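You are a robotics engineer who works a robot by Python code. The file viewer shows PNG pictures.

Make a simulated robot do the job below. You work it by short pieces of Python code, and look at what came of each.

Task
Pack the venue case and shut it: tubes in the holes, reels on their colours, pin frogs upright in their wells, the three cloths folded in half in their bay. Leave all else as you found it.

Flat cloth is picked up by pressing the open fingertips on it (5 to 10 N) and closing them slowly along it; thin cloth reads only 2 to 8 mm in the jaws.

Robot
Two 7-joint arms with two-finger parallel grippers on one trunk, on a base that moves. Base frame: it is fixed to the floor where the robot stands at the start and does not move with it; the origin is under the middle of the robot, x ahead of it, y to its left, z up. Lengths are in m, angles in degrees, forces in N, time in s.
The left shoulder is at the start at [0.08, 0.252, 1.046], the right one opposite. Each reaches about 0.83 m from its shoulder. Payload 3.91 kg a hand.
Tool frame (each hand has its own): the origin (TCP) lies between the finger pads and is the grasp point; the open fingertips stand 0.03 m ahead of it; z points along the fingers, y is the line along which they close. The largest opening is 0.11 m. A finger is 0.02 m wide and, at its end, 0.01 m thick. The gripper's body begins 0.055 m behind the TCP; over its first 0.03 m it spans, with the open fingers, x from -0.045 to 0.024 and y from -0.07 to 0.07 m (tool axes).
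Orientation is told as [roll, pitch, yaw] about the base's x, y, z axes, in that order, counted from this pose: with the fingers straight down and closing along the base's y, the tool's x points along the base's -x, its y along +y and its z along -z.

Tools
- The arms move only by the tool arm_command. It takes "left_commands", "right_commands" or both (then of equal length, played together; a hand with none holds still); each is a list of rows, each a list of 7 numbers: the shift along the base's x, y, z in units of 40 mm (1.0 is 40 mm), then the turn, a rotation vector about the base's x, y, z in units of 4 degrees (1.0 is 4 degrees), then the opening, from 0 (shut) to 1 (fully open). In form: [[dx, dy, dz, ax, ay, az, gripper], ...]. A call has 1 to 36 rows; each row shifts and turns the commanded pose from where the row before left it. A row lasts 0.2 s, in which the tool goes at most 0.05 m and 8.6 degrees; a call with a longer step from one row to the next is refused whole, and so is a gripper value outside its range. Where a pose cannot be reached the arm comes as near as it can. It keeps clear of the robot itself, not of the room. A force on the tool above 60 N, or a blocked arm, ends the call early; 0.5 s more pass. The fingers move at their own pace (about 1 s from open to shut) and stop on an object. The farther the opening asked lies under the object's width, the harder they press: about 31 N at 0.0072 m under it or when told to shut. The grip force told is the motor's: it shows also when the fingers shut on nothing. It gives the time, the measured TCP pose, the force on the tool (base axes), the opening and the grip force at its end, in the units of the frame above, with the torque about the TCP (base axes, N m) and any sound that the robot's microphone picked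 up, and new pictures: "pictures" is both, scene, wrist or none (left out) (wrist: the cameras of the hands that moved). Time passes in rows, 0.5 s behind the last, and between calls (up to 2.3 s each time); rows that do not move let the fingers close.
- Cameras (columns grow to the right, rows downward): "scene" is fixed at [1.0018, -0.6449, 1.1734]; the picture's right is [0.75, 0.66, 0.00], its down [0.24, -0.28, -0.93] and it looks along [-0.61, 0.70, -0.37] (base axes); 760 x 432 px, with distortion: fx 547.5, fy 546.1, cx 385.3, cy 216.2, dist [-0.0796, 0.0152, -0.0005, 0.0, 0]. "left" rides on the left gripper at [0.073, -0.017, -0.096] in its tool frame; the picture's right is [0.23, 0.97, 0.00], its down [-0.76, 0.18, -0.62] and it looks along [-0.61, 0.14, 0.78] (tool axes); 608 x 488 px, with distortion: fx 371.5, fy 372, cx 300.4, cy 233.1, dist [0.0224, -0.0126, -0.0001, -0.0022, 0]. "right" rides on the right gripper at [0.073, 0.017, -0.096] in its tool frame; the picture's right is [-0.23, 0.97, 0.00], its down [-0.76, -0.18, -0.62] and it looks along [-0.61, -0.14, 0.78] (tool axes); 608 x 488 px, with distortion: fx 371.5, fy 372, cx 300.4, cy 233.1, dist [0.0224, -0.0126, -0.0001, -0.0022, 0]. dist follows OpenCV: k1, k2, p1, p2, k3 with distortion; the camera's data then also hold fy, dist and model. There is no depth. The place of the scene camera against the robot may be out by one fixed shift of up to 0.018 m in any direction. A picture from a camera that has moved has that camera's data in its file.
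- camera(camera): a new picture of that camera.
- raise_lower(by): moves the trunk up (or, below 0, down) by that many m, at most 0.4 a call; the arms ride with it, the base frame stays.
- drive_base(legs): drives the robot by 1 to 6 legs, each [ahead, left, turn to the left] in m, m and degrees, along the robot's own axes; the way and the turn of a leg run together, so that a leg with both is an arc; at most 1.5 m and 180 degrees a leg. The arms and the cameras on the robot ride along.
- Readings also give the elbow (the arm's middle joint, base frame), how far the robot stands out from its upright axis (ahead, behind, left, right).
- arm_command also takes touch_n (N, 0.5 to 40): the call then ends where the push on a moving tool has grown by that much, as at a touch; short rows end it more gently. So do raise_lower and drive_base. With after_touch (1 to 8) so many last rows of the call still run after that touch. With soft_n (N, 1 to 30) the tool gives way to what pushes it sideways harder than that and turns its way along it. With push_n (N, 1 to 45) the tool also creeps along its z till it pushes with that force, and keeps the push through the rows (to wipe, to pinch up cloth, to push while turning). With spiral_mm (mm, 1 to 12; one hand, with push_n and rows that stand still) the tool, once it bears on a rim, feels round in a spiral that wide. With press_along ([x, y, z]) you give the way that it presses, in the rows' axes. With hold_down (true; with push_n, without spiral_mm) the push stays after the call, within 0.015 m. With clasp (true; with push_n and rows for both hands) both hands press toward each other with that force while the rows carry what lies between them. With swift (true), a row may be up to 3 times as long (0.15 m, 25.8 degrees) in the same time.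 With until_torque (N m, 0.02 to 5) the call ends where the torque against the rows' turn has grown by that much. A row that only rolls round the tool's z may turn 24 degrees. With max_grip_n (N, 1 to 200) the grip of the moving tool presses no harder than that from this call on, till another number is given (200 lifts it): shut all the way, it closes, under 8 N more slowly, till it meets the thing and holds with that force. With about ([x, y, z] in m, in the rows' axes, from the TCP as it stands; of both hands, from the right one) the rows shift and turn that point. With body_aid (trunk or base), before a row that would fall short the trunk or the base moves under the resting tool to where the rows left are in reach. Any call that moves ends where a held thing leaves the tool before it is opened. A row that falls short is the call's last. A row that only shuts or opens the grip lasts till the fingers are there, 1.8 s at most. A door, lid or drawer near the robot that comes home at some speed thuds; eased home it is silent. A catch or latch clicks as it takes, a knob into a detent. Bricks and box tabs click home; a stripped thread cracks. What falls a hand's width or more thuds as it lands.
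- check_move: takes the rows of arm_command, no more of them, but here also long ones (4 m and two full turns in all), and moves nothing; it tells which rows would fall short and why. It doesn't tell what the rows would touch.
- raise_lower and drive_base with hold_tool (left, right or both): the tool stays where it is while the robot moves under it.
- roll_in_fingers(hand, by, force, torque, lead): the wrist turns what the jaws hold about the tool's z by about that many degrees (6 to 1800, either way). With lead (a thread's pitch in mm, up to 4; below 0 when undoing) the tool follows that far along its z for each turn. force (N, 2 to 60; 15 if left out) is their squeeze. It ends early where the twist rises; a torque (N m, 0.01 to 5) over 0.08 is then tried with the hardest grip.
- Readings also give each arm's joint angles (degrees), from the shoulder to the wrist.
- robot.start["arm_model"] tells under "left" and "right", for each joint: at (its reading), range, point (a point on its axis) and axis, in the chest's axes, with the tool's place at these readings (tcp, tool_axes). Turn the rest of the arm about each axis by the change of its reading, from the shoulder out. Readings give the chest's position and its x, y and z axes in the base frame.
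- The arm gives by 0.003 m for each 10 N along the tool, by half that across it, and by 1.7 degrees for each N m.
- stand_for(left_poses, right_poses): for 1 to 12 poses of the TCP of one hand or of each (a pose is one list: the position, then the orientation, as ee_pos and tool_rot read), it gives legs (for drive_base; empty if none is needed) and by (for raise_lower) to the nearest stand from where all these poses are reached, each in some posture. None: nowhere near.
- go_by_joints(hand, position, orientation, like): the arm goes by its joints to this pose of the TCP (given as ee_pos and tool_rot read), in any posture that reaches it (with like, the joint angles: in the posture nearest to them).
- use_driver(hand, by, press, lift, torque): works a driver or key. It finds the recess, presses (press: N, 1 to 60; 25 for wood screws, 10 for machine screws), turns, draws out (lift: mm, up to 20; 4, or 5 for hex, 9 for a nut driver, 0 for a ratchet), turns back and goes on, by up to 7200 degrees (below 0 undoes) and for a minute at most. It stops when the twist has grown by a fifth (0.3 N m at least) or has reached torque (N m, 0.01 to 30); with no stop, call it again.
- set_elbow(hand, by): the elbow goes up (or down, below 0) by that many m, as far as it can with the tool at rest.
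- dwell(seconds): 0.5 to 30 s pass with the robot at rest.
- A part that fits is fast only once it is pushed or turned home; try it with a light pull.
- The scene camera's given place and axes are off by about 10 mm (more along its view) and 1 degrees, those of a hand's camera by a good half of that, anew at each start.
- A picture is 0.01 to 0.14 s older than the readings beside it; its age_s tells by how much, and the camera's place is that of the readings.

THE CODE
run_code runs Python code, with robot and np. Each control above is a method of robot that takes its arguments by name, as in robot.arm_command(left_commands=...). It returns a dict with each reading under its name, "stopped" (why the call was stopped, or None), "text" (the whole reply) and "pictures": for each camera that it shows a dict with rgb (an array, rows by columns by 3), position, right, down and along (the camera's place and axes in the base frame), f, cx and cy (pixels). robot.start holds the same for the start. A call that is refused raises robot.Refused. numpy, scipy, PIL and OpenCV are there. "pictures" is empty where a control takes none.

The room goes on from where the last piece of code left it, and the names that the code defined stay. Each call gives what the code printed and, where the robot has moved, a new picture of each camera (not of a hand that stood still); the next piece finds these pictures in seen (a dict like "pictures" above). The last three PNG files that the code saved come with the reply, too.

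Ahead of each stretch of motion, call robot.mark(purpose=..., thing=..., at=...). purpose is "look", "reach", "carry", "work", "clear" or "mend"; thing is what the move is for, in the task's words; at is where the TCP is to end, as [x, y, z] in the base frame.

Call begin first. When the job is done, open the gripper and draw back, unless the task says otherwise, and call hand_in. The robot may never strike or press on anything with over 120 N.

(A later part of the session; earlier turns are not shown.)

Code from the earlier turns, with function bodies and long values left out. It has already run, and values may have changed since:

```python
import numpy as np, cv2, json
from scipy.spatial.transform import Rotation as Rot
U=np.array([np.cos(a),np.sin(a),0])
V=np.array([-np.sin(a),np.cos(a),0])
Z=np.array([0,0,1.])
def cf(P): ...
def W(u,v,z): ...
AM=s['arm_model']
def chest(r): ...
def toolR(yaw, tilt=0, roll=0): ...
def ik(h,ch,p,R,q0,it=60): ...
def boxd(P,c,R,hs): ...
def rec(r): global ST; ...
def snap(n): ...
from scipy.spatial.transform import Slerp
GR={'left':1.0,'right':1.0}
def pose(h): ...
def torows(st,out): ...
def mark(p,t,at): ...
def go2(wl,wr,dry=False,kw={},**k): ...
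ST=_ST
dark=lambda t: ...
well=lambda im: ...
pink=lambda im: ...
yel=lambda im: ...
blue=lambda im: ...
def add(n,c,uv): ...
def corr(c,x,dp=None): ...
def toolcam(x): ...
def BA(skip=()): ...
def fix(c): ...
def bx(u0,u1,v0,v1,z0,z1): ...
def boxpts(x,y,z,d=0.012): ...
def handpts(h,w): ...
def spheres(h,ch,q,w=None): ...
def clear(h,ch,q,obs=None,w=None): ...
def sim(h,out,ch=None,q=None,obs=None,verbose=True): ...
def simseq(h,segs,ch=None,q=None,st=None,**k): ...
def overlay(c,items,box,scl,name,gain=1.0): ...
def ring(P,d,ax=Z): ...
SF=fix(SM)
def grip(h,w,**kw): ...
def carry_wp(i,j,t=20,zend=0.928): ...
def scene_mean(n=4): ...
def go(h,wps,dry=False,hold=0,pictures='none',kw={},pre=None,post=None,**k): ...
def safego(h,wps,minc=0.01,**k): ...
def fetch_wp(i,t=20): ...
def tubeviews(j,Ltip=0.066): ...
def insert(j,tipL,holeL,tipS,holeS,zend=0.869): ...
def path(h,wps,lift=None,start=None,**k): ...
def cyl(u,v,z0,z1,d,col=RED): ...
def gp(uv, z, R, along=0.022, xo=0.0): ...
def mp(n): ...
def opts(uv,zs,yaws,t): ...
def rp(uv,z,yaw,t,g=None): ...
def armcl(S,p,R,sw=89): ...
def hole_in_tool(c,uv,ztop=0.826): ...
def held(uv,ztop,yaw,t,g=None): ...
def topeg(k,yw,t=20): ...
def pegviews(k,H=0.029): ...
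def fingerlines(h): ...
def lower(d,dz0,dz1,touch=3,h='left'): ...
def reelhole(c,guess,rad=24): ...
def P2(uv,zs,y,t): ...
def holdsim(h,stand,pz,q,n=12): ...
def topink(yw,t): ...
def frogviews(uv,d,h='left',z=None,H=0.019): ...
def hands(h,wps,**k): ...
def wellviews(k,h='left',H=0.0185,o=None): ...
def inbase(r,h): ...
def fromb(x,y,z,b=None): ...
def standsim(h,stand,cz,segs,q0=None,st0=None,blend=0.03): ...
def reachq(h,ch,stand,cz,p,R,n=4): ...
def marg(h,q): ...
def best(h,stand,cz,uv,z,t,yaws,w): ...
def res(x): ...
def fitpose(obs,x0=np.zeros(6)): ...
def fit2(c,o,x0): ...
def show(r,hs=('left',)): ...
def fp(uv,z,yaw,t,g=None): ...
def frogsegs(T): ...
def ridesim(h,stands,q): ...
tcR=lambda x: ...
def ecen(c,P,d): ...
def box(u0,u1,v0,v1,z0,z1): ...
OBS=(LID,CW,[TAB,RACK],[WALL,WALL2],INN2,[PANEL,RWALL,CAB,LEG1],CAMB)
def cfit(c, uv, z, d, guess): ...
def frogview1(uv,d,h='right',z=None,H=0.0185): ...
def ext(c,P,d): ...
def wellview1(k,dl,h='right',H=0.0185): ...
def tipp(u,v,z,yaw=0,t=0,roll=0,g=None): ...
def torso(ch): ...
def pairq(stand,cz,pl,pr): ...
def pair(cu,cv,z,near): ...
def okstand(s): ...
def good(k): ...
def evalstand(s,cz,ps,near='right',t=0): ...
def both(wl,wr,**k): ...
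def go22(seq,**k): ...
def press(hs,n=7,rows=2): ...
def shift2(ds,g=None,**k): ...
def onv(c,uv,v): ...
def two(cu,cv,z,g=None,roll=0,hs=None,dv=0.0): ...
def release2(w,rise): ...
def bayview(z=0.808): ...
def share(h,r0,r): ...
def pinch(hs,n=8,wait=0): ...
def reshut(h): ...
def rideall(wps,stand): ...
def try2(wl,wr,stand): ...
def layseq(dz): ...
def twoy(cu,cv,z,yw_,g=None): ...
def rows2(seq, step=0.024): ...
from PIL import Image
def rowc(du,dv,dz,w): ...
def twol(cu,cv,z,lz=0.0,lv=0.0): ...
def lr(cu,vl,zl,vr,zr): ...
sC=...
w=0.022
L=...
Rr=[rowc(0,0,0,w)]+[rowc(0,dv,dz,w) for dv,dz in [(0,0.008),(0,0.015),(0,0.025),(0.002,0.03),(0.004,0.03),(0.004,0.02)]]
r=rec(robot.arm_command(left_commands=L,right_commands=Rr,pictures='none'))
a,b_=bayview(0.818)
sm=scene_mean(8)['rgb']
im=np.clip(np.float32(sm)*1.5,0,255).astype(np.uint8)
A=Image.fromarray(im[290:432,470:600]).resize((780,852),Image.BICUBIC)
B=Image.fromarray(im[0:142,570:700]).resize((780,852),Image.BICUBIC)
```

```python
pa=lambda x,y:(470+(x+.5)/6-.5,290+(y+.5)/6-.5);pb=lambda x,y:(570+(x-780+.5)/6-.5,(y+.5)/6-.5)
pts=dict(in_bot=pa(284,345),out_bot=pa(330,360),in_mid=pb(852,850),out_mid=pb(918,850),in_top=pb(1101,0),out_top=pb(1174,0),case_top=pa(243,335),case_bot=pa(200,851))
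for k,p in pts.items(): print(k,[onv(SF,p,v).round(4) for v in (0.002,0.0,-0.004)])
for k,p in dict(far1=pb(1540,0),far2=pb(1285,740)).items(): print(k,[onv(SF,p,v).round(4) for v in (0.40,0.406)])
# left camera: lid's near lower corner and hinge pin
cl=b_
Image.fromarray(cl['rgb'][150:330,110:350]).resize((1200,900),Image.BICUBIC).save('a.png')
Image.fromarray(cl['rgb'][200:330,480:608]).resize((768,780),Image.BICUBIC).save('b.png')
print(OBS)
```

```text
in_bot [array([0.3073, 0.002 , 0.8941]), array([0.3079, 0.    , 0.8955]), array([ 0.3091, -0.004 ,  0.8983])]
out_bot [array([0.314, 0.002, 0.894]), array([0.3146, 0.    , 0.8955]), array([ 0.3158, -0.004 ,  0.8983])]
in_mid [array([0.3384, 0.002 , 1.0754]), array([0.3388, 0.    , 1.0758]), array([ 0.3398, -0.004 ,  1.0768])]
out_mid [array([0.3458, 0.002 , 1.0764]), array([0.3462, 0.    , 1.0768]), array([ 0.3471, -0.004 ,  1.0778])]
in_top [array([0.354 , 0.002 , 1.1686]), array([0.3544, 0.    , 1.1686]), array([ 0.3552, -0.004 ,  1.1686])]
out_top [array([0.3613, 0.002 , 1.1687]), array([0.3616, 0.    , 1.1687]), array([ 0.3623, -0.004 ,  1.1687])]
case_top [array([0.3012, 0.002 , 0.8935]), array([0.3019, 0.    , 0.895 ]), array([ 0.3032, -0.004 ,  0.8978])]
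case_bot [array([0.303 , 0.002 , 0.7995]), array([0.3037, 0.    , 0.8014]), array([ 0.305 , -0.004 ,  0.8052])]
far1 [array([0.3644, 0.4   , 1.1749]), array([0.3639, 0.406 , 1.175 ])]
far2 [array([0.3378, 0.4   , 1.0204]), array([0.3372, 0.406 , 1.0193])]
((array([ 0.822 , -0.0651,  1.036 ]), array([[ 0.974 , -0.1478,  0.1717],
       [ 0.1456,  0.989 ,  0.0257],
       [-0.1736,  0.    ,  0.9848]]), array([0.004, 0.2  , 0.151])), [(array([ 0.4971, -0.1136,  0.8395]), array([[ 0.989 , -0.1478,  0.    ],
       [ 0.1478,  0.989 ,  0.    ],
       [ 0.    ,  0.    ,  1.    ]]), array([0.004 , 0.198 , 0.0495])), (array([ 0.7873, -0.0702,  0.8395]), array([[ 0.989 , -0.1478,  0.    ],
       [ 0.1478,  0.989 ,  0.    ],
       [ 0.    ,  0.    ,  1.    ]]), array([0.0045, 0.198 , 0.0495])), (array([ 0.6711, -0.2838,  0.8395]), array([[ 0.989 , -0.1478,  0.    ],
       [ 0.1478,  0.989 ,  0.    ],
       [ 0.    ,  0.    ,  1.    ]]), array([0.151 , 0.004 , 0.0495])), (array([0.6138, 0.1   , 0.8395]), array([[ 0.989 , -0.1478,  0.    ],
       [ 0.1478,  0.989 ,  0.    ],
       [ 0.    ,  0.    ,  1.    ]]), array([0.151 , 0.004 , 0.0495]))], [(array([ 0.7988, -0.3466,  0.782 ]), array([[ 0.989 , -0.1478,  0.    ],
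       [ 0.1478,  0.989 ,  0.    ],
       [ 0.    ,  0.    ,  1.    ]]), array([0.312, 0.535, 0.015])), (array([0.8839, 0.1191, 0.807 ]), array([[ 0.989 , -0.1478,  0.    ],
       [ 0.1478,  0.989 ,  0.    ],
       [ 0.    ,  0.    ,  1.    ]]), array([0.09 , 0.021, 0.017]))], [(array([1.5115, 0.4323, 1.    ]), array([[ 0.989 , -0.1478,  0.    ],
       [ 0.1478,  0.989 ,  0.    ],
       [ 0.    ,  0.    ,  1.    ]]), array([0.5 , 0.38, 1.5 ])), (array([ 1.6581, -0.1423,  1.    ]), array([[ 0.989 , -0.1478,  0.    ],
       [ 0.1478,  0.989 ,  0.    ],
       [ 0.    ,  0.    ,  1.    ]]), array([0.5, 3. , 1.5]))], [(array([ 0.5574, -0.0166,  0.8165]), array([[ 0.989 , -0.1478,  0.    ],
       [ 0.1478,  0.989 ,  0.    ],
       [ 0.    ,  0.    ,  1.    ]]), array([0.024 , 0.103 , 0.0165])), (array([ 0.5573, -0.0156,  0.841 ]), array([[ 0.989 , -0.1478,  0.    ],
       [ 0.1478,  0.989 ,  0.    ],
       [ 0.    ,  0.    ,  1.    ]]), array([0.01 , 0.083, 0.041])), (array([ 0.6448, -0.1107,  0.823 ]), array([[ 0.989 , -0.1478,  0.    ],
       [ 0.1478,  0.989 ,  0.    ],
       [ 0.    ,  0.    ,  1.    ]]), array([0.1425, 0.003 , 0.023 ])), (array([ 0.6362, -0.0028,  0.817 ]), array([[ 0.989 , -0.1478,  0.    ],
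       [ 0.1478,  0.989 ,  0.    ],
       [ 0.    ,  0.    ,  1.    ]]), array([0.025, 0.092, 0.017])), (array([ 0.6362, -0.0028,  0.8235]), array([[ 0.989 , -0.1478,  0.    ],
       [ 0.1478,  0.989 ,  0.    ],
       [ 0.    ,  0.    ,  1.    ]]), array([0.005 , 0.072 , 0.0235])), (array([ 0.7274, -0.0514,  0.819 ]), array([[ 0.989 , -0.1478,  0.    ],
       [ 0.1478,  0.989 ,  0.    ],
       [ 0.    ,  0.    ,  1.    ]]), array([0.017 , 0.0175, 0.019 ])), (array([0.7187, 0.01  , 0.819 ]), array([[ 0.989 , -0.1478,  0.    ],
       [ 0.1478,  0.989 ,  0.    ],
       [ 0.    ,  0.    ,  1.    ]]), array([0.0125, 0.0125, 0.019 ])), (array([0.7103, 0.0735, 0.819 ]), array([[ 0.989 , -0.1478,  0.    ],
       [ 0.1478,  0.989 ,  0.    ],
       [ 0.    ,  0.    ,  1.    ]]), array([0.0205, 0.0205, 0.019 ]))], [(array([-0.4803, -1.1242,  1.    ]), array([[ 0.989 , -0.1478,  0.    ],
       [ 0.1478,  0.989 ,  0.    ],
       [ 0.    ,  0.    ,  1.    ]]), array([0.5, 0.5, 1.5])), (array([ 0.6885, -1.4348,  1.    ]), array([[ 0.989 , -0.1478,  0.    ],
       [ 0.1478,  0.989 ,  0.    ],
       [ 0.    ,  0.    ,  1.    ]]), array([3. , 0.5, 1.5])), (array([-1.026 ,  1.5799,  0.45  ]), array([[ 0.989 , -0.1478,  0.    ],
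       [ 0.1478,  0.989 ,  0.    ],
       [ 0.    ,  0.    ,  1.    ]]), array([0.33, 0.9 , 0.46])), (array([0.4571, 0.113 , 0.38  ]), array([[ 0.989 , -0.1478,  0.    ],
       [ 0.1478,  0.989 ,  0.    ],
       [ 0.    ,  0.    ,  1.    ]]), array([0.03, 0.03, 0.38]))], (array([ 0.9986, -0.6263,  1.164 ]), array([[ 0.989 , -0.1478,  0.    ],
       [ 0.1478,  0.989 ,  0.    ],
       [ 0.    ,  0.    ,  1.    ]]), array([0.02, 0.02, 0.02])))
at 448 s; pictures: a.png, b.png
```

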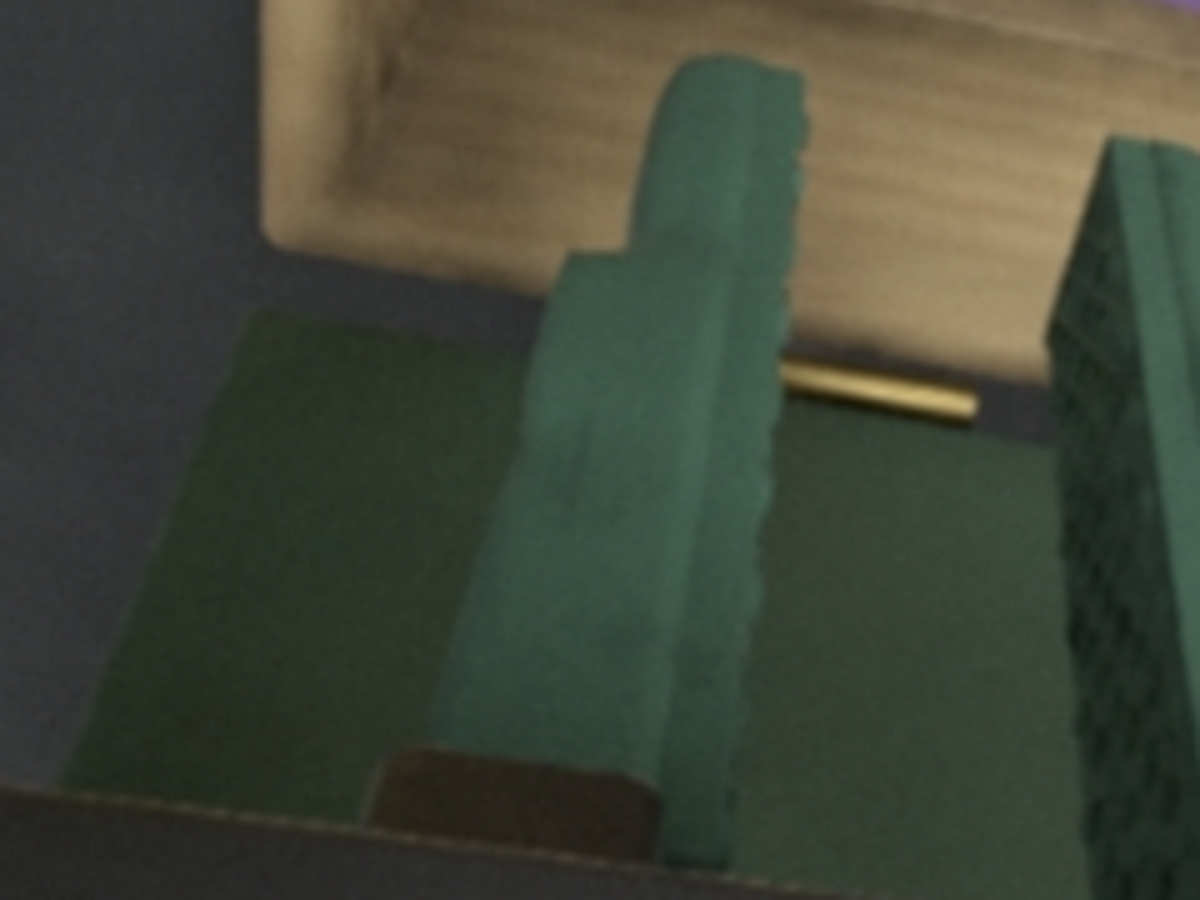

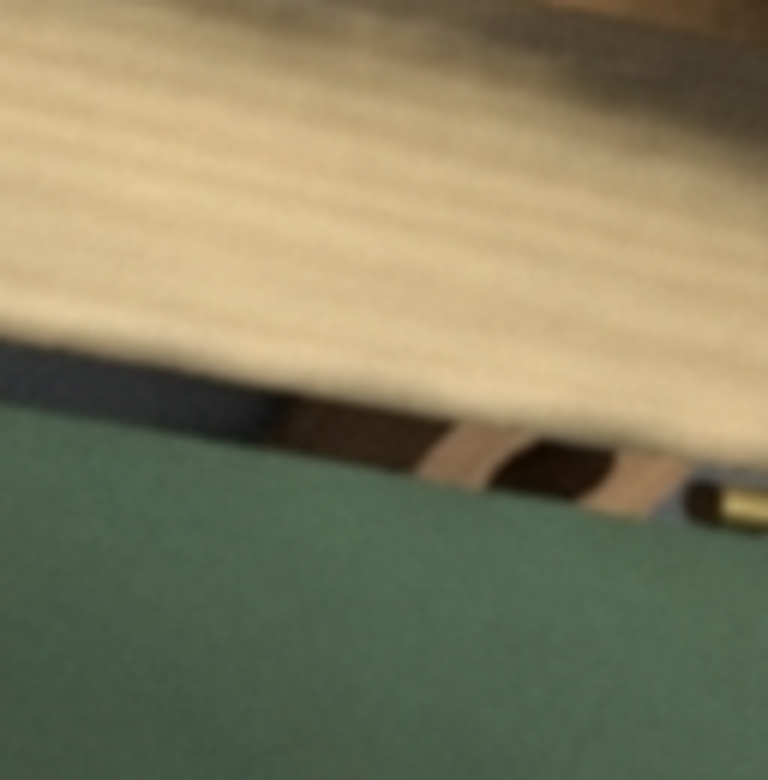

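```python
HG=np.array([0.3068,0.8905]);VE=0.40;RL=0.268
def lidf(phi):
    f=np.radians(phi);return -np.cos(f)*U+np.sin(f)*Z, np.sin(f)*U+np.cos(f)*Z
def fork(phi,al,be,l=0.03,w=None,sx=1,r=None,off=0.0,mg=0.006):
    e,n=lidf(phi);a,b=np.radians([al,be]);m=-np.cos(a)*V-np.sin(a)*e
    d=np.cos(b)*m-np.sin(b)*n;c=np.cos(b)*n+np.sin(b)*m
    if w is None: w=(0.007+mg+max(l,0)*np.sin(b))/np.cos(b)
    Cp=W(HG[0],VE,HG[1])+(r or RL)*e
    y=-c*sx;x=np.cross(y,d)
    return Cp+l*d+(w/2+off)*c-0.03*d,np.c_[x,y,d],w/0.11
def lidbox(phi):
    e,n=lidf(phi);return (W(HG[0],0.2,HG[1])+0.153*e+0.0035*n,np.c_[n,V,e],np.array([0.0035,0.2,0.15]))
for sx in (1,-1):
    p,R,g=fork(0,0,55,sx=sx);print(sx,cf(p).round(3),'x',[round(R[:,0]@k,2) for k in (U,V,Z)],'z',[round(R[:,2]@k,2) for k in (U,V,Z)],g*0.11)
ch=chest(ST);print(ch, cf(ch[0]) if isinstance(ch,tuple) else None)
```

```text
1 [0.039 0.373 0.909] x [np.float64(-1.0), np.float64(0.0), np.float64(0.0)] z [np.float64(-0.0), np.float64(-0.57), np.float64(-0.82)] 0.0655092485453377
-1 [0.039 0.373 0.909] x [np.float64(1.0), np.float64(-0.0), np.float64(0.0)] z [np.float64(-0.0), np.float64(-0.57), np.float64(-0.82)] 0.0655092485453377
(array([ 0.289 , -0.2704,  1.1593]), array([[ 0.895 ,  0.1333,  0.4256],
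       [-0.1203,  0.9911, -0.0572],
       [-0.4295,  0.    ,  0.9031]])) [-0.223   0.0757  1.1593]
at 448 s; pictures: none, as the robot has not moved
```

```python
def albe(phi,a0,b1=55,p1=75,p0=8):
    s=np.clip((p1-phi)/(p1-p0),0,1);sa=np.clip((99.7-phi)/(99.7-p0),0,1)
    return a0*(1-sa),b1*s
def arc(a0,sx,phis,b1=55): return [fork(f,*albe(f,a0,b1),sx=sx) for f in phis]
def simarc(a0,sx,q,ch,b1=55):
    for f in [99.7,90,80,70,60,50,40,30,20,12,6,3]:
        p,R,g=fork(f,*albe(f,a0,b1),sx=sx);q,ok=ik('left',ch,p,R,q);S=spheres('left',ch,q,g*0.11)[:21]
        print('  ',f,ok,q.round(),'lid %.3f'%(boxd(S[:,:3],*lidbox(f))-S[:,3]).min(),'elbow',cf(S[7,:3]).round(2),'w %.3f'%(g*0.11))
    return q
ql=np.array(ST['left_joint angles'])
for a0 in (30,45):
  for sx in (1,-1):
    p,R,g=fork(99.7,a0,0,w=0.05,sx=sx);d=R[:,2];pre=p-0.065*d
    R0=pose('left')[1];sl=Slerp([0,1],Rot.from_matrix([R0,R]))
    wl=[(W(0.22,0.2,1.06),sl(0.3).as_matrix(),0.04/0.11),(W(0.24,0.43,1.16),sl(0.8).as_matrix(),g),(pre,R,g),(p,R,g)]
    print('a0',a0,'sx',sx,'pre',cf(pre).round(3),'turn',np.degrees(Rot.from_matrix(R@R0.T).magnitude()).round())
    st,out=path('left',wl,blend=0.03);q,m,ok=sim('left',out);print(robot.check_move(left_commands=torows(st,out))['text'][:400])
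    if ok: simarc(a0,sx,q,ch)
```

```text
a0 30 sx 1 pre [0.382 0.456 1.182] turn 109.0
sim ok True lid,case,tab,wall,other [-0.001  0.088  0.166  0.128  0.136  0.328  0.405] at [19  0  0 17  0  1  0] of 20 q [ 110.   66.  -61.   56.  136. -101.  117.] sw 113
every row is in reach
   99.7 True [109.  70. -60.  63. 139. -99. 119.] lid 0.076 elbow [0.08 0.57 1.15] w 0.013
   90 True [102.  83. -57.  81. 146. -87. 112.] lid 0.077 elbow [0.02 0.61 1.15] w 0.013
   80 True [ 96.  95. -58.  95. 155. -76.  99.] lid 0.078 elbow [-0.04  0.63  1.17] w 0.013
   70 True [ 94. 104. -63. 104. 163. -72.  82.] lid 0.079 elbow [-0.09  0.64  1.18] w 0.015
   60 False [ 99. 108. -70. 109. 164. -76.  70.] lid 0.081 elbow [-0.11  0.64  1.18] w 0.020
   50 True [100. 111. -75. 114. 162. -78.  57.] lid 0.082 elbow [-0.13  0.65  1.18] w 0.025
   40 True [100. 114. -78. 120. 157. -79.  46.] lid 0.084 elbow [-0.15  0.64  1.19] w 0.031
   30 True [100. 117. -82. 126. 149. -77.  36.] lid 0.086 elbow [-0.16  0.64  1.19] w 0.039
   20 True [100. 119. -85. 133. 138. -71.  29.] lid 0.086 elbow [-0.18  0.64  1.19] w 0.049
   12 True [ 98. 120. -88. 139. 127. -64.  26.] lid 0.087 elbow [-0.18  0.64  1.19] w 0.059
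   6 True [ 97. 121. -93. 142. 117. -57.  24.] lid 0.088 elbow [-0.19  0.64  1.2 ] w 0.066
   3 True [ 96. 122. -96. 143. 114. -53.  22.] lid 0.088 elbow [-0.19  0.64  1.2 ] w 0.066
a0 30 sx -1 pre [0.382 0.456 1.182] turn 100.0
sim ok True lid,case,tab,wall,other [-0.001  0.087  0.166  0.128  0.136  0.33   0.409] at [18  0  0 16  0  0  0] of 19 q [ 109.   66.  -58.   56.  135. -102.  -63.] sw 115
every row is in reach
   99.7 True [ 107.   70.  -57.   63.  137. -100.  -61.] lid 0.077 elbow [0.08 0.57 1.15] w 0.013
   90 True [ 99.  82. -54.  81. 145. -87. -67.] lid 0.078 elbow [0.02 0.61 1.15] w 0.013
   80 True [ 92.  96. -55.  95. 156. -75. -82.] lid 0.080 elbow [-0.04  0.63  1.17] w 0.013
   70 True [ 91. 104. -61. 104. 164. -72. -99.] lid 0.082 elbow [-0.09  0.64  1.19] w 0.015
   60 False [  99.  108.  -70.  109.  164.  -76. -110.] lid 0.083 elbow [-0.11  0.64  1.18] w 0.020
   50 True [ 100.  111.  -74.  114.  162.  -78. -123.] lid 0.085 elbow [-0.13  0.65  1.18] w 0.025
   40 True [ 100.  114.  -78.  120.  157.  -79. -134.] lid 0.086 elbow [-0.15  0.64  1.19] w 0.031
   30 True [ 100.  117.  -81.  126.  149.  -77. -144.] lid 0.083 elbow [-0.16  0.64  1.19] w 0.039
   20 True [ 100.  119.  -85.  133.  138.  -71. -151.] lid 0.079 elbow [-0.18  0.64  1.19] w 0.049
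   12 True [  98.  120.  -88.  139.  127.  -64. -154.] lid 0.076 elbow [-0.18  0.64  1.19] w 0.059
   6 True [  96.  121.  -92.  142.  117.  -57. -156.] lid 0.075 elbow [-0.19  0.64  1.2 ] w 0.066
   3 True [  96.  122.  -96.  143.  114.  -53. -158.] lid 0.075 elbow [-0.19  0.64  1.2 ] w 0.066
a0 45 sx 1 pre [0.384 0.446 1.196] turn 102.0
sim ok False lid,case,tab,wall,other [-0.001  0.088  0.166  0.123  0.136  0.329  0.406] at [18  0  0 16  0  0  0] of 19 q [ 125.   64.  -79.   56.  130. -105.  116.] sw 106
every row is in reach
a0 45 sx -1 pre [0.384 0.446 1.196] turn 95.0
sim ok False lid,case,tab,wall,other [-0.001  0.088  0.167  0.123  0.136  0.33   0.41 ] at [17  0  0 15  0  0  0] of 18 q [ 119.   63.  -68.   56.  125. -107.  -62.] sw 112
every row is in reach
at 448 s; pictures: scene
```

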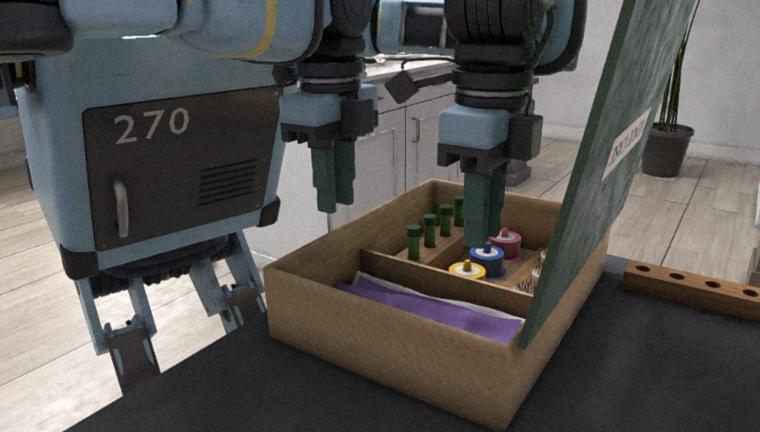

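```python
rg=np.array(AM['left']['range'])
def sched(phi,a0,a1,b1,p1=80,p0=8):
    s=np.clip((p1-phi)/(p1-p0),0,1);sa=np.clip((99.7-phi)/(99.7-p0),0,1)
    return a0+(a1-a0)*sa,b1*s
def appr(r,a0,sx):
    p,R,g=fork(99.7,a0,0,w=0.05,sx=sx,r=r);d=R[:,2];pre=p-0.062*d
    R0=pose('left')[1];sl=Slerp([0,1],Rot.from_matrix([R0,R]));zc=cf(pre)[2]
    return [(W(0.215,0.22,1.04),sl(0.3).as_matrix(),0.04/0.11),(W(0.25,0.44,zc-0.02),sl(0.8).as_matrix(),g),(pre,R,g),(p,R,g)]
res=[]
for r_ in (0.2,0.23,0.26):
  for a0 in (20,30,40):
    for sx in (1,):
      st,out=path('left',appr(r_,a0,sx),blend=0.03);q=ql.copy();mg=[];okk=True
      for p,R,g in out:
          q,ok=ik('left',ch,p,R,q);mg.append(np.minimum(q-rg[:,0],rg[:,1]-q));okk&=ok
      for a1 in (-10,0,10):
        for p1 in (90,75):
          q2=q.copy();m2=list(mg);o2=okk
          for f in np.linspace(99.7,4,17):
              p,R,g=fork(f,*sched(f,a0,a1,55,p1),sx=sx,r=r_);q2,ok=ik('left',ch,p,R,q2);m2.append(np.minimum(q2-rg[:,0],rg[:,1]-q2));o2&=ok
          m2=np.min(m2,0);res.append((m2.min(),r_,a0,a1,p1,o2,m2.round()))
for x in sorted(res,key=lambda x:-x[0])[:14]: print(x)
print(handpts('left',0.05).round(3)[:60])
```

```text
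(np.float64(8.798606964722495), 0.2, 30, 10, 90, True, array([59., 35., 63.,  9.,  9., 11., 61.]))
(np.float64(7.580146284705123), 0.2, 40, 0, 90, True, array([58., 37., 61., 12., 10.,  8., 57.]))
(np.float64(7.580146284705123), 0.2, 40, 10, 90, True, array([58., 35., 60.,  9., 14.,  8., 57.]))
(np.float64(7.580146284705123), 0.2, 40, 10, 75, True, array([58., 35., 59.,  9., 11.,  8., 57.]))
(np.float64(6.568525572334067), 0.2, 40, -10, 90, True, array([58., 39., 63., 14.,  7.,  8., 57.]))
(np.float64(6.095089443221241), 0.2, 40, 0, 75, True, array([58., 37., 60., 12.,  6.,  8., 57.]))
(np.float64(5.262894681397455), 0.2, 30, 0, 90, True, array([59., 37., 64., 12.,  5., 11., 61.]))
(np.float64(4.65007446842489), 0.23, 30, 0, 90, True, array([59., 32., 59.,  7.,  5.,  7., 57.]))
(np.float64(4.427267711312453), 0.23, 30, 10, 90, True, array([59., 30., 58.,  4.,  8.,  7., 57.]))
(np.float64(4.070991415619233), 0.23, 30, 10, 75, True, array([59., 30., 58.,  4.,  4.,  7., 57.]))
(np.float64(3.9350405073607533), 0.2, 30, 10, 75, True, array([59., 35., 63.,  9.,  4., 11., 61.]))
(np.float64(3.5060100226200888), 0.23, 40, -10, 90, True, array([54., 35., 58.,  9.,  6.,  4., 54.]))
(np.float64(3.5060100226200888), 0.23, 40, 0, 90, True, array([54., 32., 57.,  7., 10.,  4., 54.]))
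(np.float64(3.5060100226200888), 0.23, 40, 0, 75, True, array([54., 32., 56.,  7.,  6.,  4., 54.]))
[[-0.025 -0.071 -0.11 ]
 [-0.025 -0.071 -0.099]
 [-0.025 -0.071 -0.088]
 [-0.025 -0.071 -0.077]
 [-0.025 -0.071 -0.066]
 [-0.025 -0.071 -0.055]
 [-0.025 -0.059 -0.11 ]
 [-0.025 -0.059 -0.055]
 [-0.025 -0.047 -0.11 ]
 [-0.025 -0.047 -0.055]
 [-0.025 -0.036 -0.11 ]
 [-0.025 -0.036 -0.055]
 [-0.025 -0.024 -0.11 ]
 [-0.025 -0.024 -0.055]
 [-0.025 -0.012 -0.11 ]
 [-0.025 -0.012 -0.055]
 [-0.025  0.    -0.11 ]
 [-0.025  0.    -0.055]
 [-0.025  0.012 -0.11 ]
 [-0.025  0.012 -0.055]
 [-0.025  0.024 -0.11 ]
 [-0.025  0.024 -0.055]
 [-0.025  0.036 -0.11 ]
 [-0.025  0.036 -0.055]
 [-0.025  0.047 -0.11 ]
 [-0.025  0.047 -0.055]
 [-0.025  0.059 -0.11 ]
 [-0.025  0.059 -0.055]
 [-0.025  0.071 -0.11 ]
 [-0.025  0.071 -0.099]
 [-0.025  0.071 -0.088]
 [-0.025  0.071 -0.077]
 [-0.025  0.071 -0.066]
 [-0.025  0.071 -0.055]
 [-0.015 -0.071 -0.11 ]
 [-0.015 -0.071 -0.055]
 [-0.015  0.071 -0.11 ]
 [-0.015  0.071 -0.055]
 [-0.005 -0.071 -0.11 ]
 [-0.005 -0.071 -0.055]
 [-0.005  0.071 -0.11 ]
 [-0.005  0.071 -0.055]
 [ 0.005 -0.071 -0.11 ]
 [ 0.005 -0.071 -0.055]
 [ 0.005  0.071 -0.11 ]
 [ 0.005  0.071 -0.055]
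 [ 0.015 -0.071 -0.11 ]
 [ 0.015 -0.071 -0.055]
 [ 0.015  0.071 -0.11 ]
 [ 0.015  0.071 -0.055]
 [ 0.025 -0.071 -0.11 ]
 [ 0.025 -0.071 -0.099]
 [ 0.025 -0.071 -0.088]
 [ 0.025 -0.071 -0.077]
 [ 0.025 -0.071 -0.066]
 [ 0.025 -0.071 -0.055]
 [ 0.025 -0.059 -0.11 ]
 [ 0.025 -0.059 -0.055]
 [ 0.025 -0.047 -0.11 ]
 [ 0.025 -0.047 -0.055]]
at 448 s; pictures: none, as the robot has not moved
```

```python
RL=0.205;A0=32
wl=appr(RL,A0,1)[:3]
wr=[(W(0.03,-0.02,1.03),toolR(0),0.5),(W(-0.02,-0.115,1.045),toolR(0),1.0)]
print([cf(x[0]).round(3) for x in wl])
ql_,qr_=go2(wl,wr,blend=0.03,dry=True);both(wl,wr,blend=0.03)
print('right elbow',cf(spheres('right',ch,qr_,0.11)[7,:3]).round(3))
S=spheres('right',ch,qr_,0.11)
print('right vs lid sweep',min((boxd(S[:,:3],*lidbox(f))-S[:,3]).min() for f in range(0,100,5)).round(3))
st,out=path('left',wl,blend=0.03);print(sim('left',out)[1][:,0].round(3))
full=wl+[fork(99.7,A0,0,w=0.05)]
st,o1=path('left',full,blend=0.03,vmax=0.06,wmax=10)
o2=[fork(f,*sched(f,A0,0,55,90)) for f in np.linspace(94,4,16)]
print(robot.check_move(left_commands=torows(st,o1+o2))['text'])
```

```text
[array([0.215, 0.22 , 1.04 ]), array([0.25 , 0.44 , 1.101]), array([0.372, 0.453, 1.121])]
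sim ok True lid,case,tab,wall,other [0.013 0.087 0.164 0.135 0.13  0.326 0.408] at [ 9  0  0 16  1  2  0] of 17 q [ 111.   68.  -64.   49.  135. -107.  108.] sw 110
sim ok True lid,case,tab,wall,other [0.22  0.075 0.161 0.496 0.143 0.155 0.317] at [ 0  0  0  0  0 16  2] of 17 q [128.  38. -83. 140. -72.  92. -93.] sw 87
17 every row is in reach
arms apart 0.039
right elbow [-0.063 -0.42   1.217]
right vs lid sweep 0.062
sim ok True lid,case,tab,wall,other [0.013 0.087 0.164 0.135 0.13  0.326 0.408] at [ 9  0  0 16  1  2  0] of 17 q [ 111.   68.  -64.   49.  135. -107.  108.] sw 110
[0.044 0.046 0.049 0.052 0.052 0.046 0.036 0.027 0.019 0.013 0.016 0.032 0.043 0.023 0.016 0.025 0.022]
every row is in reach
at 448 s; pictures: scene
```

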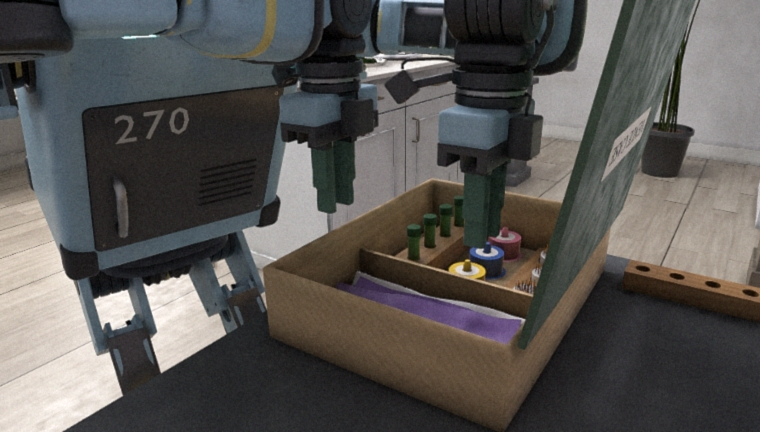

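```python
p,R,g=fork(99.7,A0,0,w=0.05);pre=p-0.066*R[:,2];sl=Slerp([0,1],Rot.from_matrix([pose('left')[1],R]))
wl=[(W(0.2,0.23,1.04),sl(0.3).as_matrix(),0.04/0.11),(W(0.235,0.46,1.105),sl(0.8).as_matrix(),g),(pre,R,g)]
st,out=path('left',wl,blend=0.03);q,m,ok=sim('left',out);print(m[:,0].round(3))
t=robot.check_move(left_commands=torows(st,out))['text'];print(t)
if ok and m[:,0].min()>0.017 and 'every row' in t:
    mark('reach','lid of the venue case',pre)
    r=go2(wl,wr,blend=0.03)
    cl=fix(snap('left'))
    e,n=lidf(99.7);H3=lambda v:W(HG[0],v,HG[1])
    items=[(np.array([H3(0.4)+e*x+n*o for x in np.linspace(0.004,0.304,12)]),(255,255,0)) for o in (0,0.007)]
    overlay(cl,items,np.array([100,0,500,330]),3,'a.png',1.2)
```

```text
sim ok True lid,case,tab,wall,other [0.025 0.087 0.163 0.135 0.129 0.319 0.409] at [15  0  0 17  1  7  0] of 18 q [ 111.   67.  -64.   47.  135. -108.  108.] sw 111
[0.046 0.051 0.056 0.062 0.066 0.063 0.053 0.044 0.036 0.03  0.033 0.047 0.062 0.06  0.03  0.025 0.029 0.025]
every row is in reach
stopped None t 452.1
left case [0.3726 0.4561 1.1229] rot [18.1, 56.6, 113.5] F [0.1, 0.2, -0.2] T [-0.08, -0.06, -0.07] w 0.0503 g 0.0 mean None
   q [111.6, 67.0, -64.9, 46.5, 134.7, -108.5, 107.5] elbow [0.0961 0.5532 1.154 ]
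right case [-0.0196 -0.1154  1.0449] rot [0.3, 0.0, 8.6] F [0.3, 0.2, -0.5] T [-0.04, 0.04, -0.01] w 0.108 g 0.0 mean None
   q [128.5, 37.9, -83.3, 140.2, -72.0, 91.1, -93.1] elbow [-0.0645 -0.4207  1.2182]
base [ -0.2664   0.0875 -16.2   ] chest z 1.1597 out [0.56, 0.28, 0.75, 0.5]
  + stops so far: 5
at 452 s; pictures: scene, right, left, a.png
```

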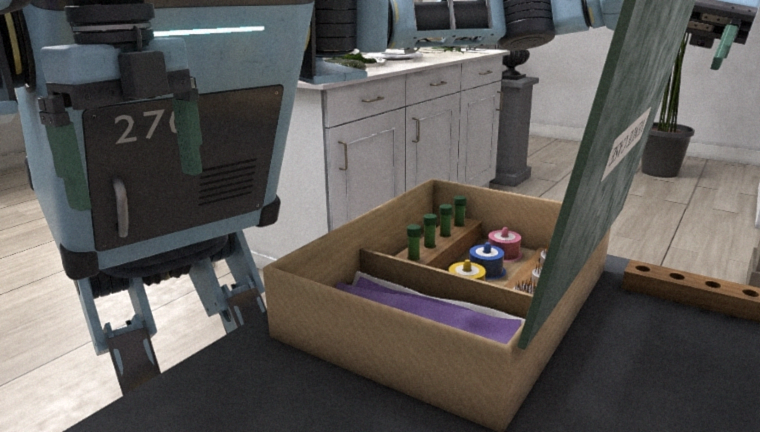

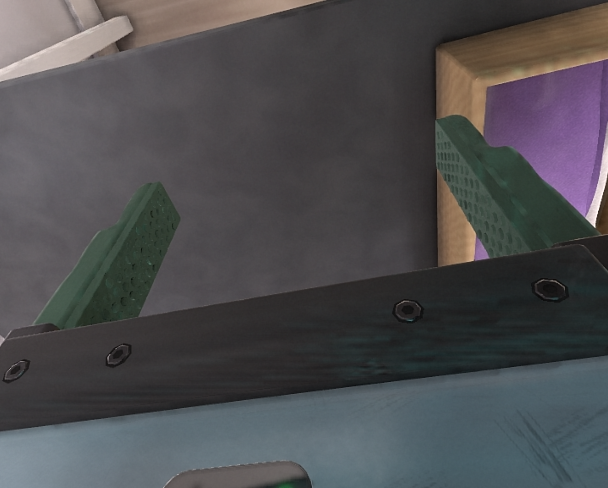

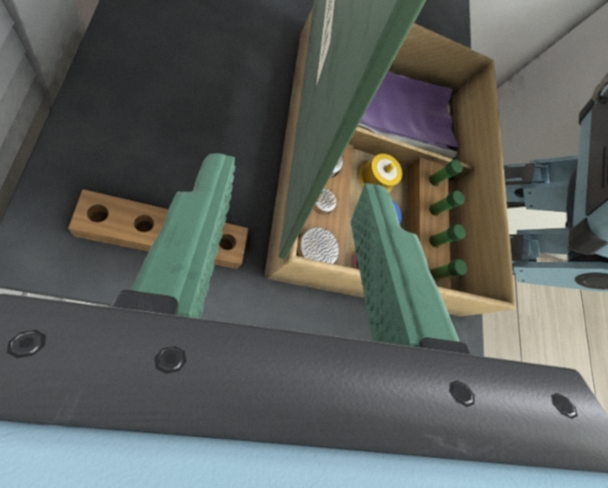

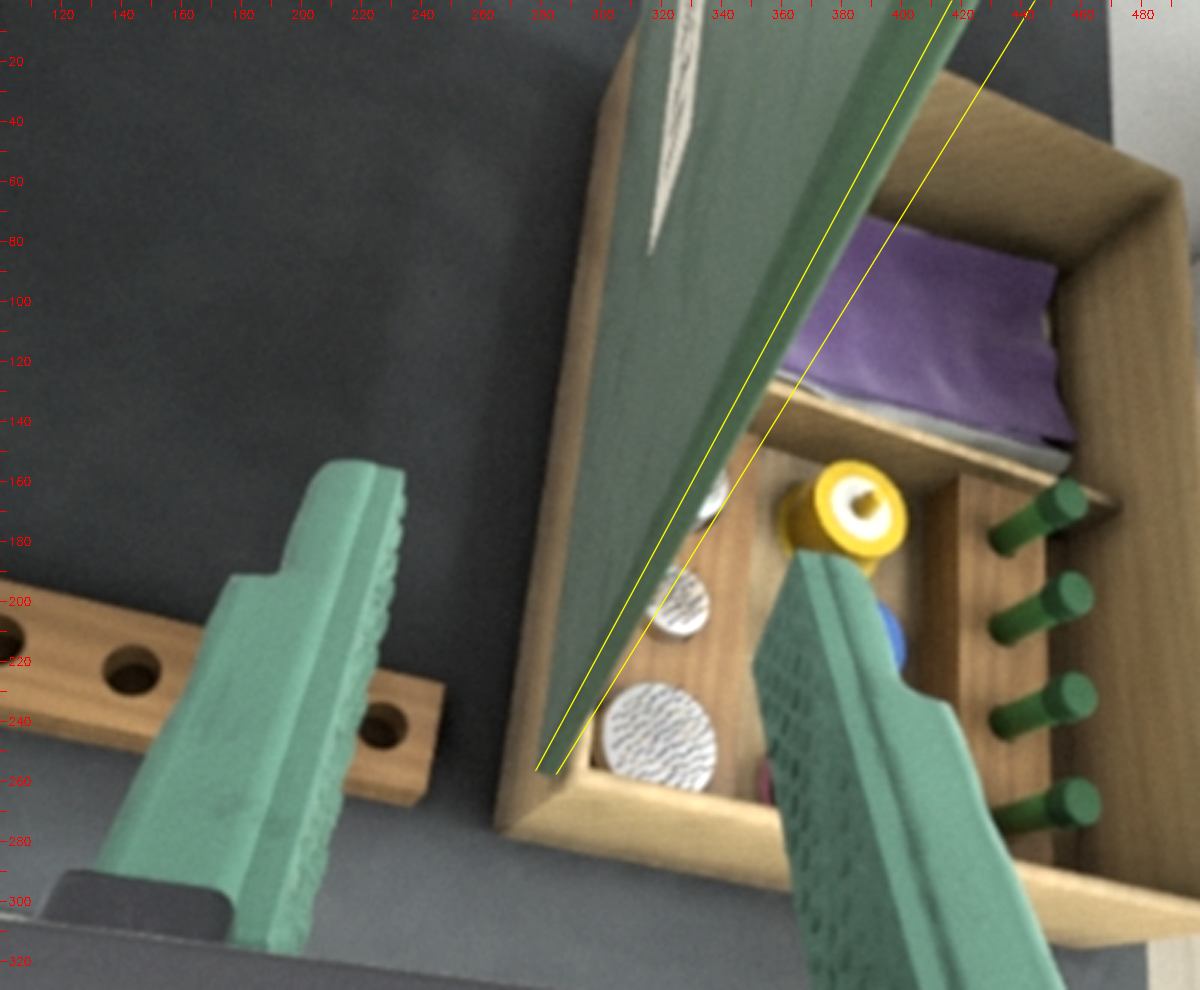

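```python
p,R,g=fork(101,A0,0,w=0.017,off=-0.005)
pm=p-0.012*R[:,2]
mark('reach','lid of the venue case',p)
go('left',[(pm,R,0.036/0.11),(p,R,0.017/0.11)],vmax=0.022,blend=0.005)
def arcrows(phis,mg=0.009,**k):
    out=[fork(f,*sched(f,A0,0,55,90),mg=mg,**k) for f in phis];return out,torows(pose('left'),out)
out,rows=arcrows([99,96,93,90,87,84])
mark('work','lid of the venue case',out[-1][0])
r=rec(robot.arm_command(left_commands=rows,touch_n=10,pictures='none'));GR['left']=rows[-1][6];show(r,('left',));print(r['text'][-400:])
```

```text
stopped None t 453.6
left case [0.3491 0.3997 1.0908] rot [20.1, 56.3, 115.6] F [0.4, 0.8, 0.2] T [-0.08, -0.04, -0.11] w 0.0173 g 0.1 mean None
   q [102.1, 73.9, -64.1, 68.6, 140.4, -93.5, 113.4] elbow [0.0648 0.5802 1.137 ]
base [ -0.2663   0.0874 -16.2   ] chest z 1.1597 out [0.56, 0.28, 0.7, 0.5]
  + stops so far: 5
stopped None t 456.3
left case [0.2949 0.3987 1.0951] rot [-8.8, 63.0, 87.2] F [1.5, 0.2, 0.2] T [-0.06, -0.04, -0.11] w 0.0175 g 0.8 mean None
   q [94.1, 87.9, -62.8, 87.3, 150.6, -80.3, 97.1] elbow [-0.004   0.6196  1.1499]
base [ -0.2664   0.0874 -16.2   ] chest z 1.1597 out [0.49, 0.28, 0.69, 0.5]
  + stops so far: 5
0.2, -72.0, 91.1, -93.1]
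right_elbow: [0.5191, -0.7379, 1.2182]
left joints allow a turn about the tool's z of: [270.0, -70.0]
trunk travel left (down, up): [-0.414, 0.101]
robot x, y, heading: [0.2443, -0.2652, -7.7]
stands out: [0.49, 0.28, 0.69, 0.5]
chest position: [0.289, -0.2704, 1.1597]
chest axes: [[0.8953, -0.1204, -0.429], [0.1333, 0.9911, 0.0], [0.4252, -0.0572, 0.9033]]
stops so far: 5
at 456 s; pictures: scene, left
```

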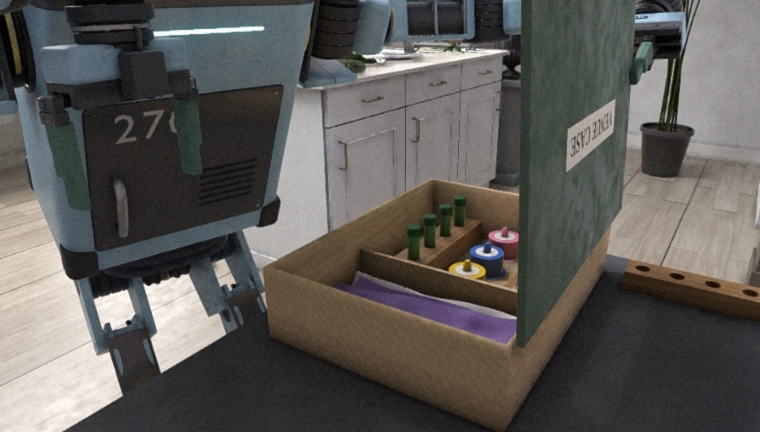

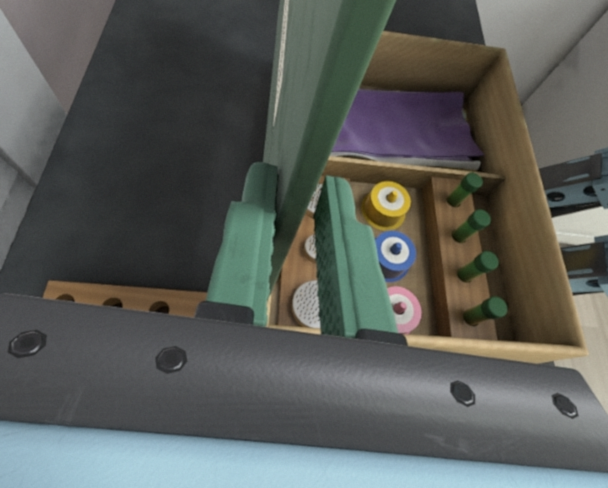

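```python
phis=[81.5,77,72,67,62,57,52,47,42,37,32,27,22.5,18.5,15,12.5,11]
out,rows=arcrows(phis)
print(max(np.linalg.norm(x[3:6])*4 for x in rows));t=robot.check_move(left_commands=rows)['text'];print(t)
if 'every row' in t:
    mark('work','lid of the venue case',out[-1][0])
    r=rec(robot.arm_command(left_commands=rows,pictures='none'));GR['left']=rows[-1][6];show(r,('left',))
    cl=fix(snap('left'));sm=scene_mean(5)['rgb']
    def lidlines(phi):
        e,n=lidf(phi);c=lambda x,v,o:W(HG[0],v,HG[1])+e*x+n*o
        return [(np.array([c(0.004,0,o),c(0.304,0,o),c(0.304,0.4,o),c(0.004,0.4,o)]),(255,255,0)) for o in (0,0.007)]
    overlay(dict(SF,rgb=sm),lidlines(11),np.array([240,100,640,380]),3.5,'a.png',1.4)
```

```text
5.907829599721734
every row is in reach
stopped None t 460.1
left case [0.1097 0.3759 0.9481] rot [-36.7, 10.5, 9.0] F [0.2, 5.6, -2.1] T [0.04, 0.01, -0.17] w 0.067 g 2.5 mean None
   q [91.3, 109.2, -82.1, 129.5, 125.7, -62.2, 26.2] elbow [-0.1148  0.6444  1.1871]
base [ -0.2663   0.0875 -16.2   ] chest z 1.159 out [0.4, 0.29, 0.64, 0.5]
  + stops so far: 5
at 460 s; pictures: scene, left, a.png
```

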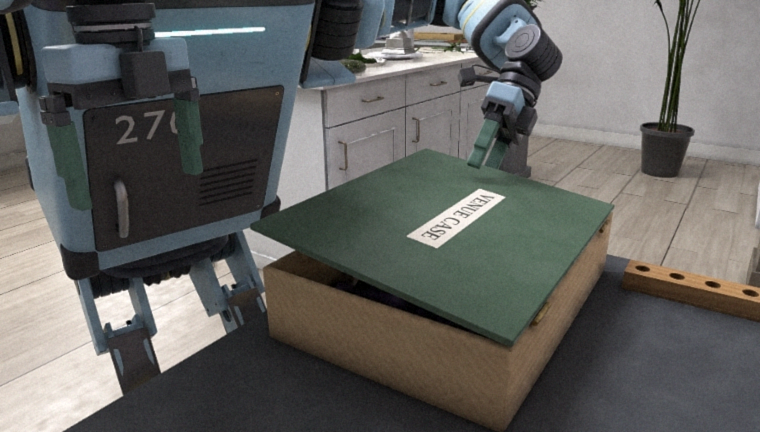

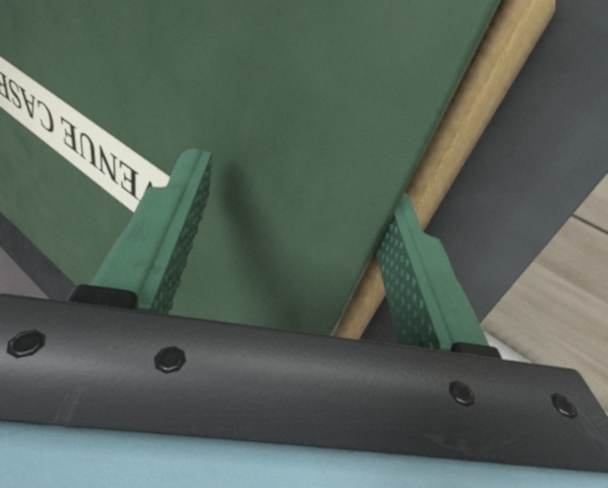

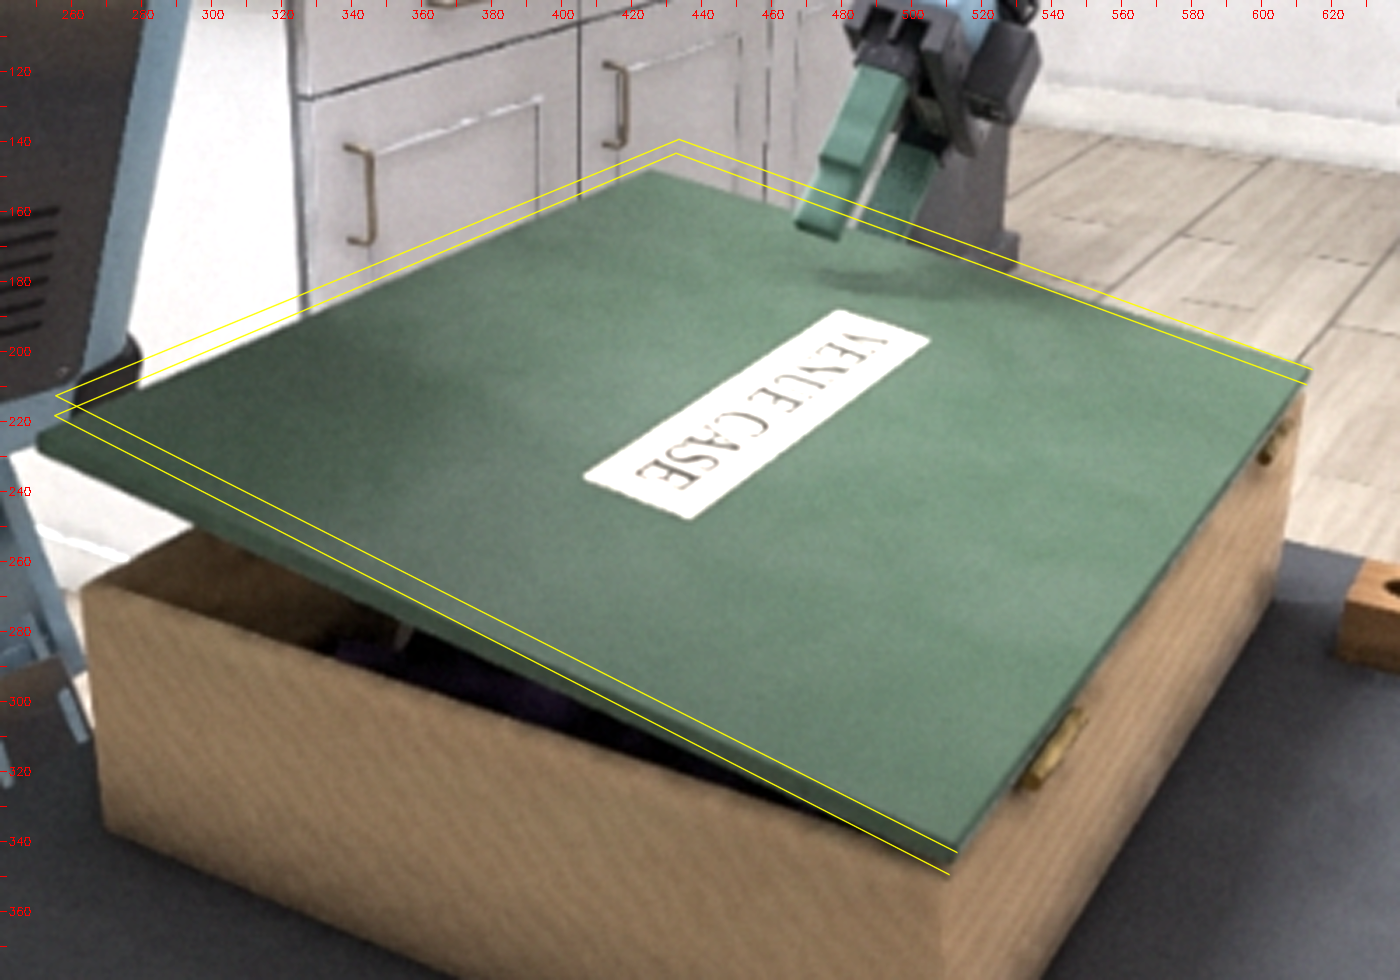

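```python
P=onv(SF,(249.8,229),0.0);print('front lower corner',P.round(4),'L',np.hypot(P[0]-HG[0],P[2]-HG[1]).round(4),'phi',np.degrees(np.arctan2(P[2]-HG[1],HG[0]-P[0])).round(2))
print('case front top corner',onv(SF,(263,267),0.002).round(4))
P2=onv(SF,(426,148),0.40);print(P2.round(4))
p,R=pose('left');w=ST['left_opening'] if 'left_opening' in ST else 0.067
tipin=[p+R@np.array([x,w/2,0.03]) for x in (-0.01,0.01)];print('lower tip inner edge',[cf(x).round(4) for x in tipin])
imgs=[fix(snap('left')) for _ in range(3)];cl=dict(imgs[0],rgb=np.mean([i['rgb'] for i in imgs],0).astype(np.uint8))
phi=np.degrees(np.arctan2(P[2]-HG[1],HG[0]-P[0]));e,n=lidf(phi)
items=[(np.array([W(HG[0],0.40,HG[1])+e*x+n*o for x in np.linspace(0.05,0.31,12)]),(255,255,0)) for o in (0,0.007)]
items+=[(np.array([W(u,0.398,z) for u in np.linspace(0.002,0.25,12)]),c) for z,c in ((0.889,(0,255,255)),(0.797,(0,128,255)))]
items+=[(np.array([p+R@np.array([0.01,y,z]) for y,z in ((w/2,-0.03),(w/2,0.03),(w/2+0.01,0.03),(w/2+0.01,0.005))]),(255,0,255)),(np.array(tipin),(255,0,255))]
overlay(cl,items,np.array([310,0,600,350]),4,'a.png',1.3)
overlay(cl,[],np.array([350,150,470,290]),8,'b.png',1.5)
```

```text
front lower corner [-0.0018  0.      0.9336] L 0.3116 phi 7.95
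case front top corner [0.0111 0.002  0.8896]
[-0.004   0.4     0.9388]
lower tip inner edge [array([0.1114, 0.3849, 0.9029]), array([0.0917, 0.3847, 0.9066])]
at 460 s; pictures: a.png, b.png
```

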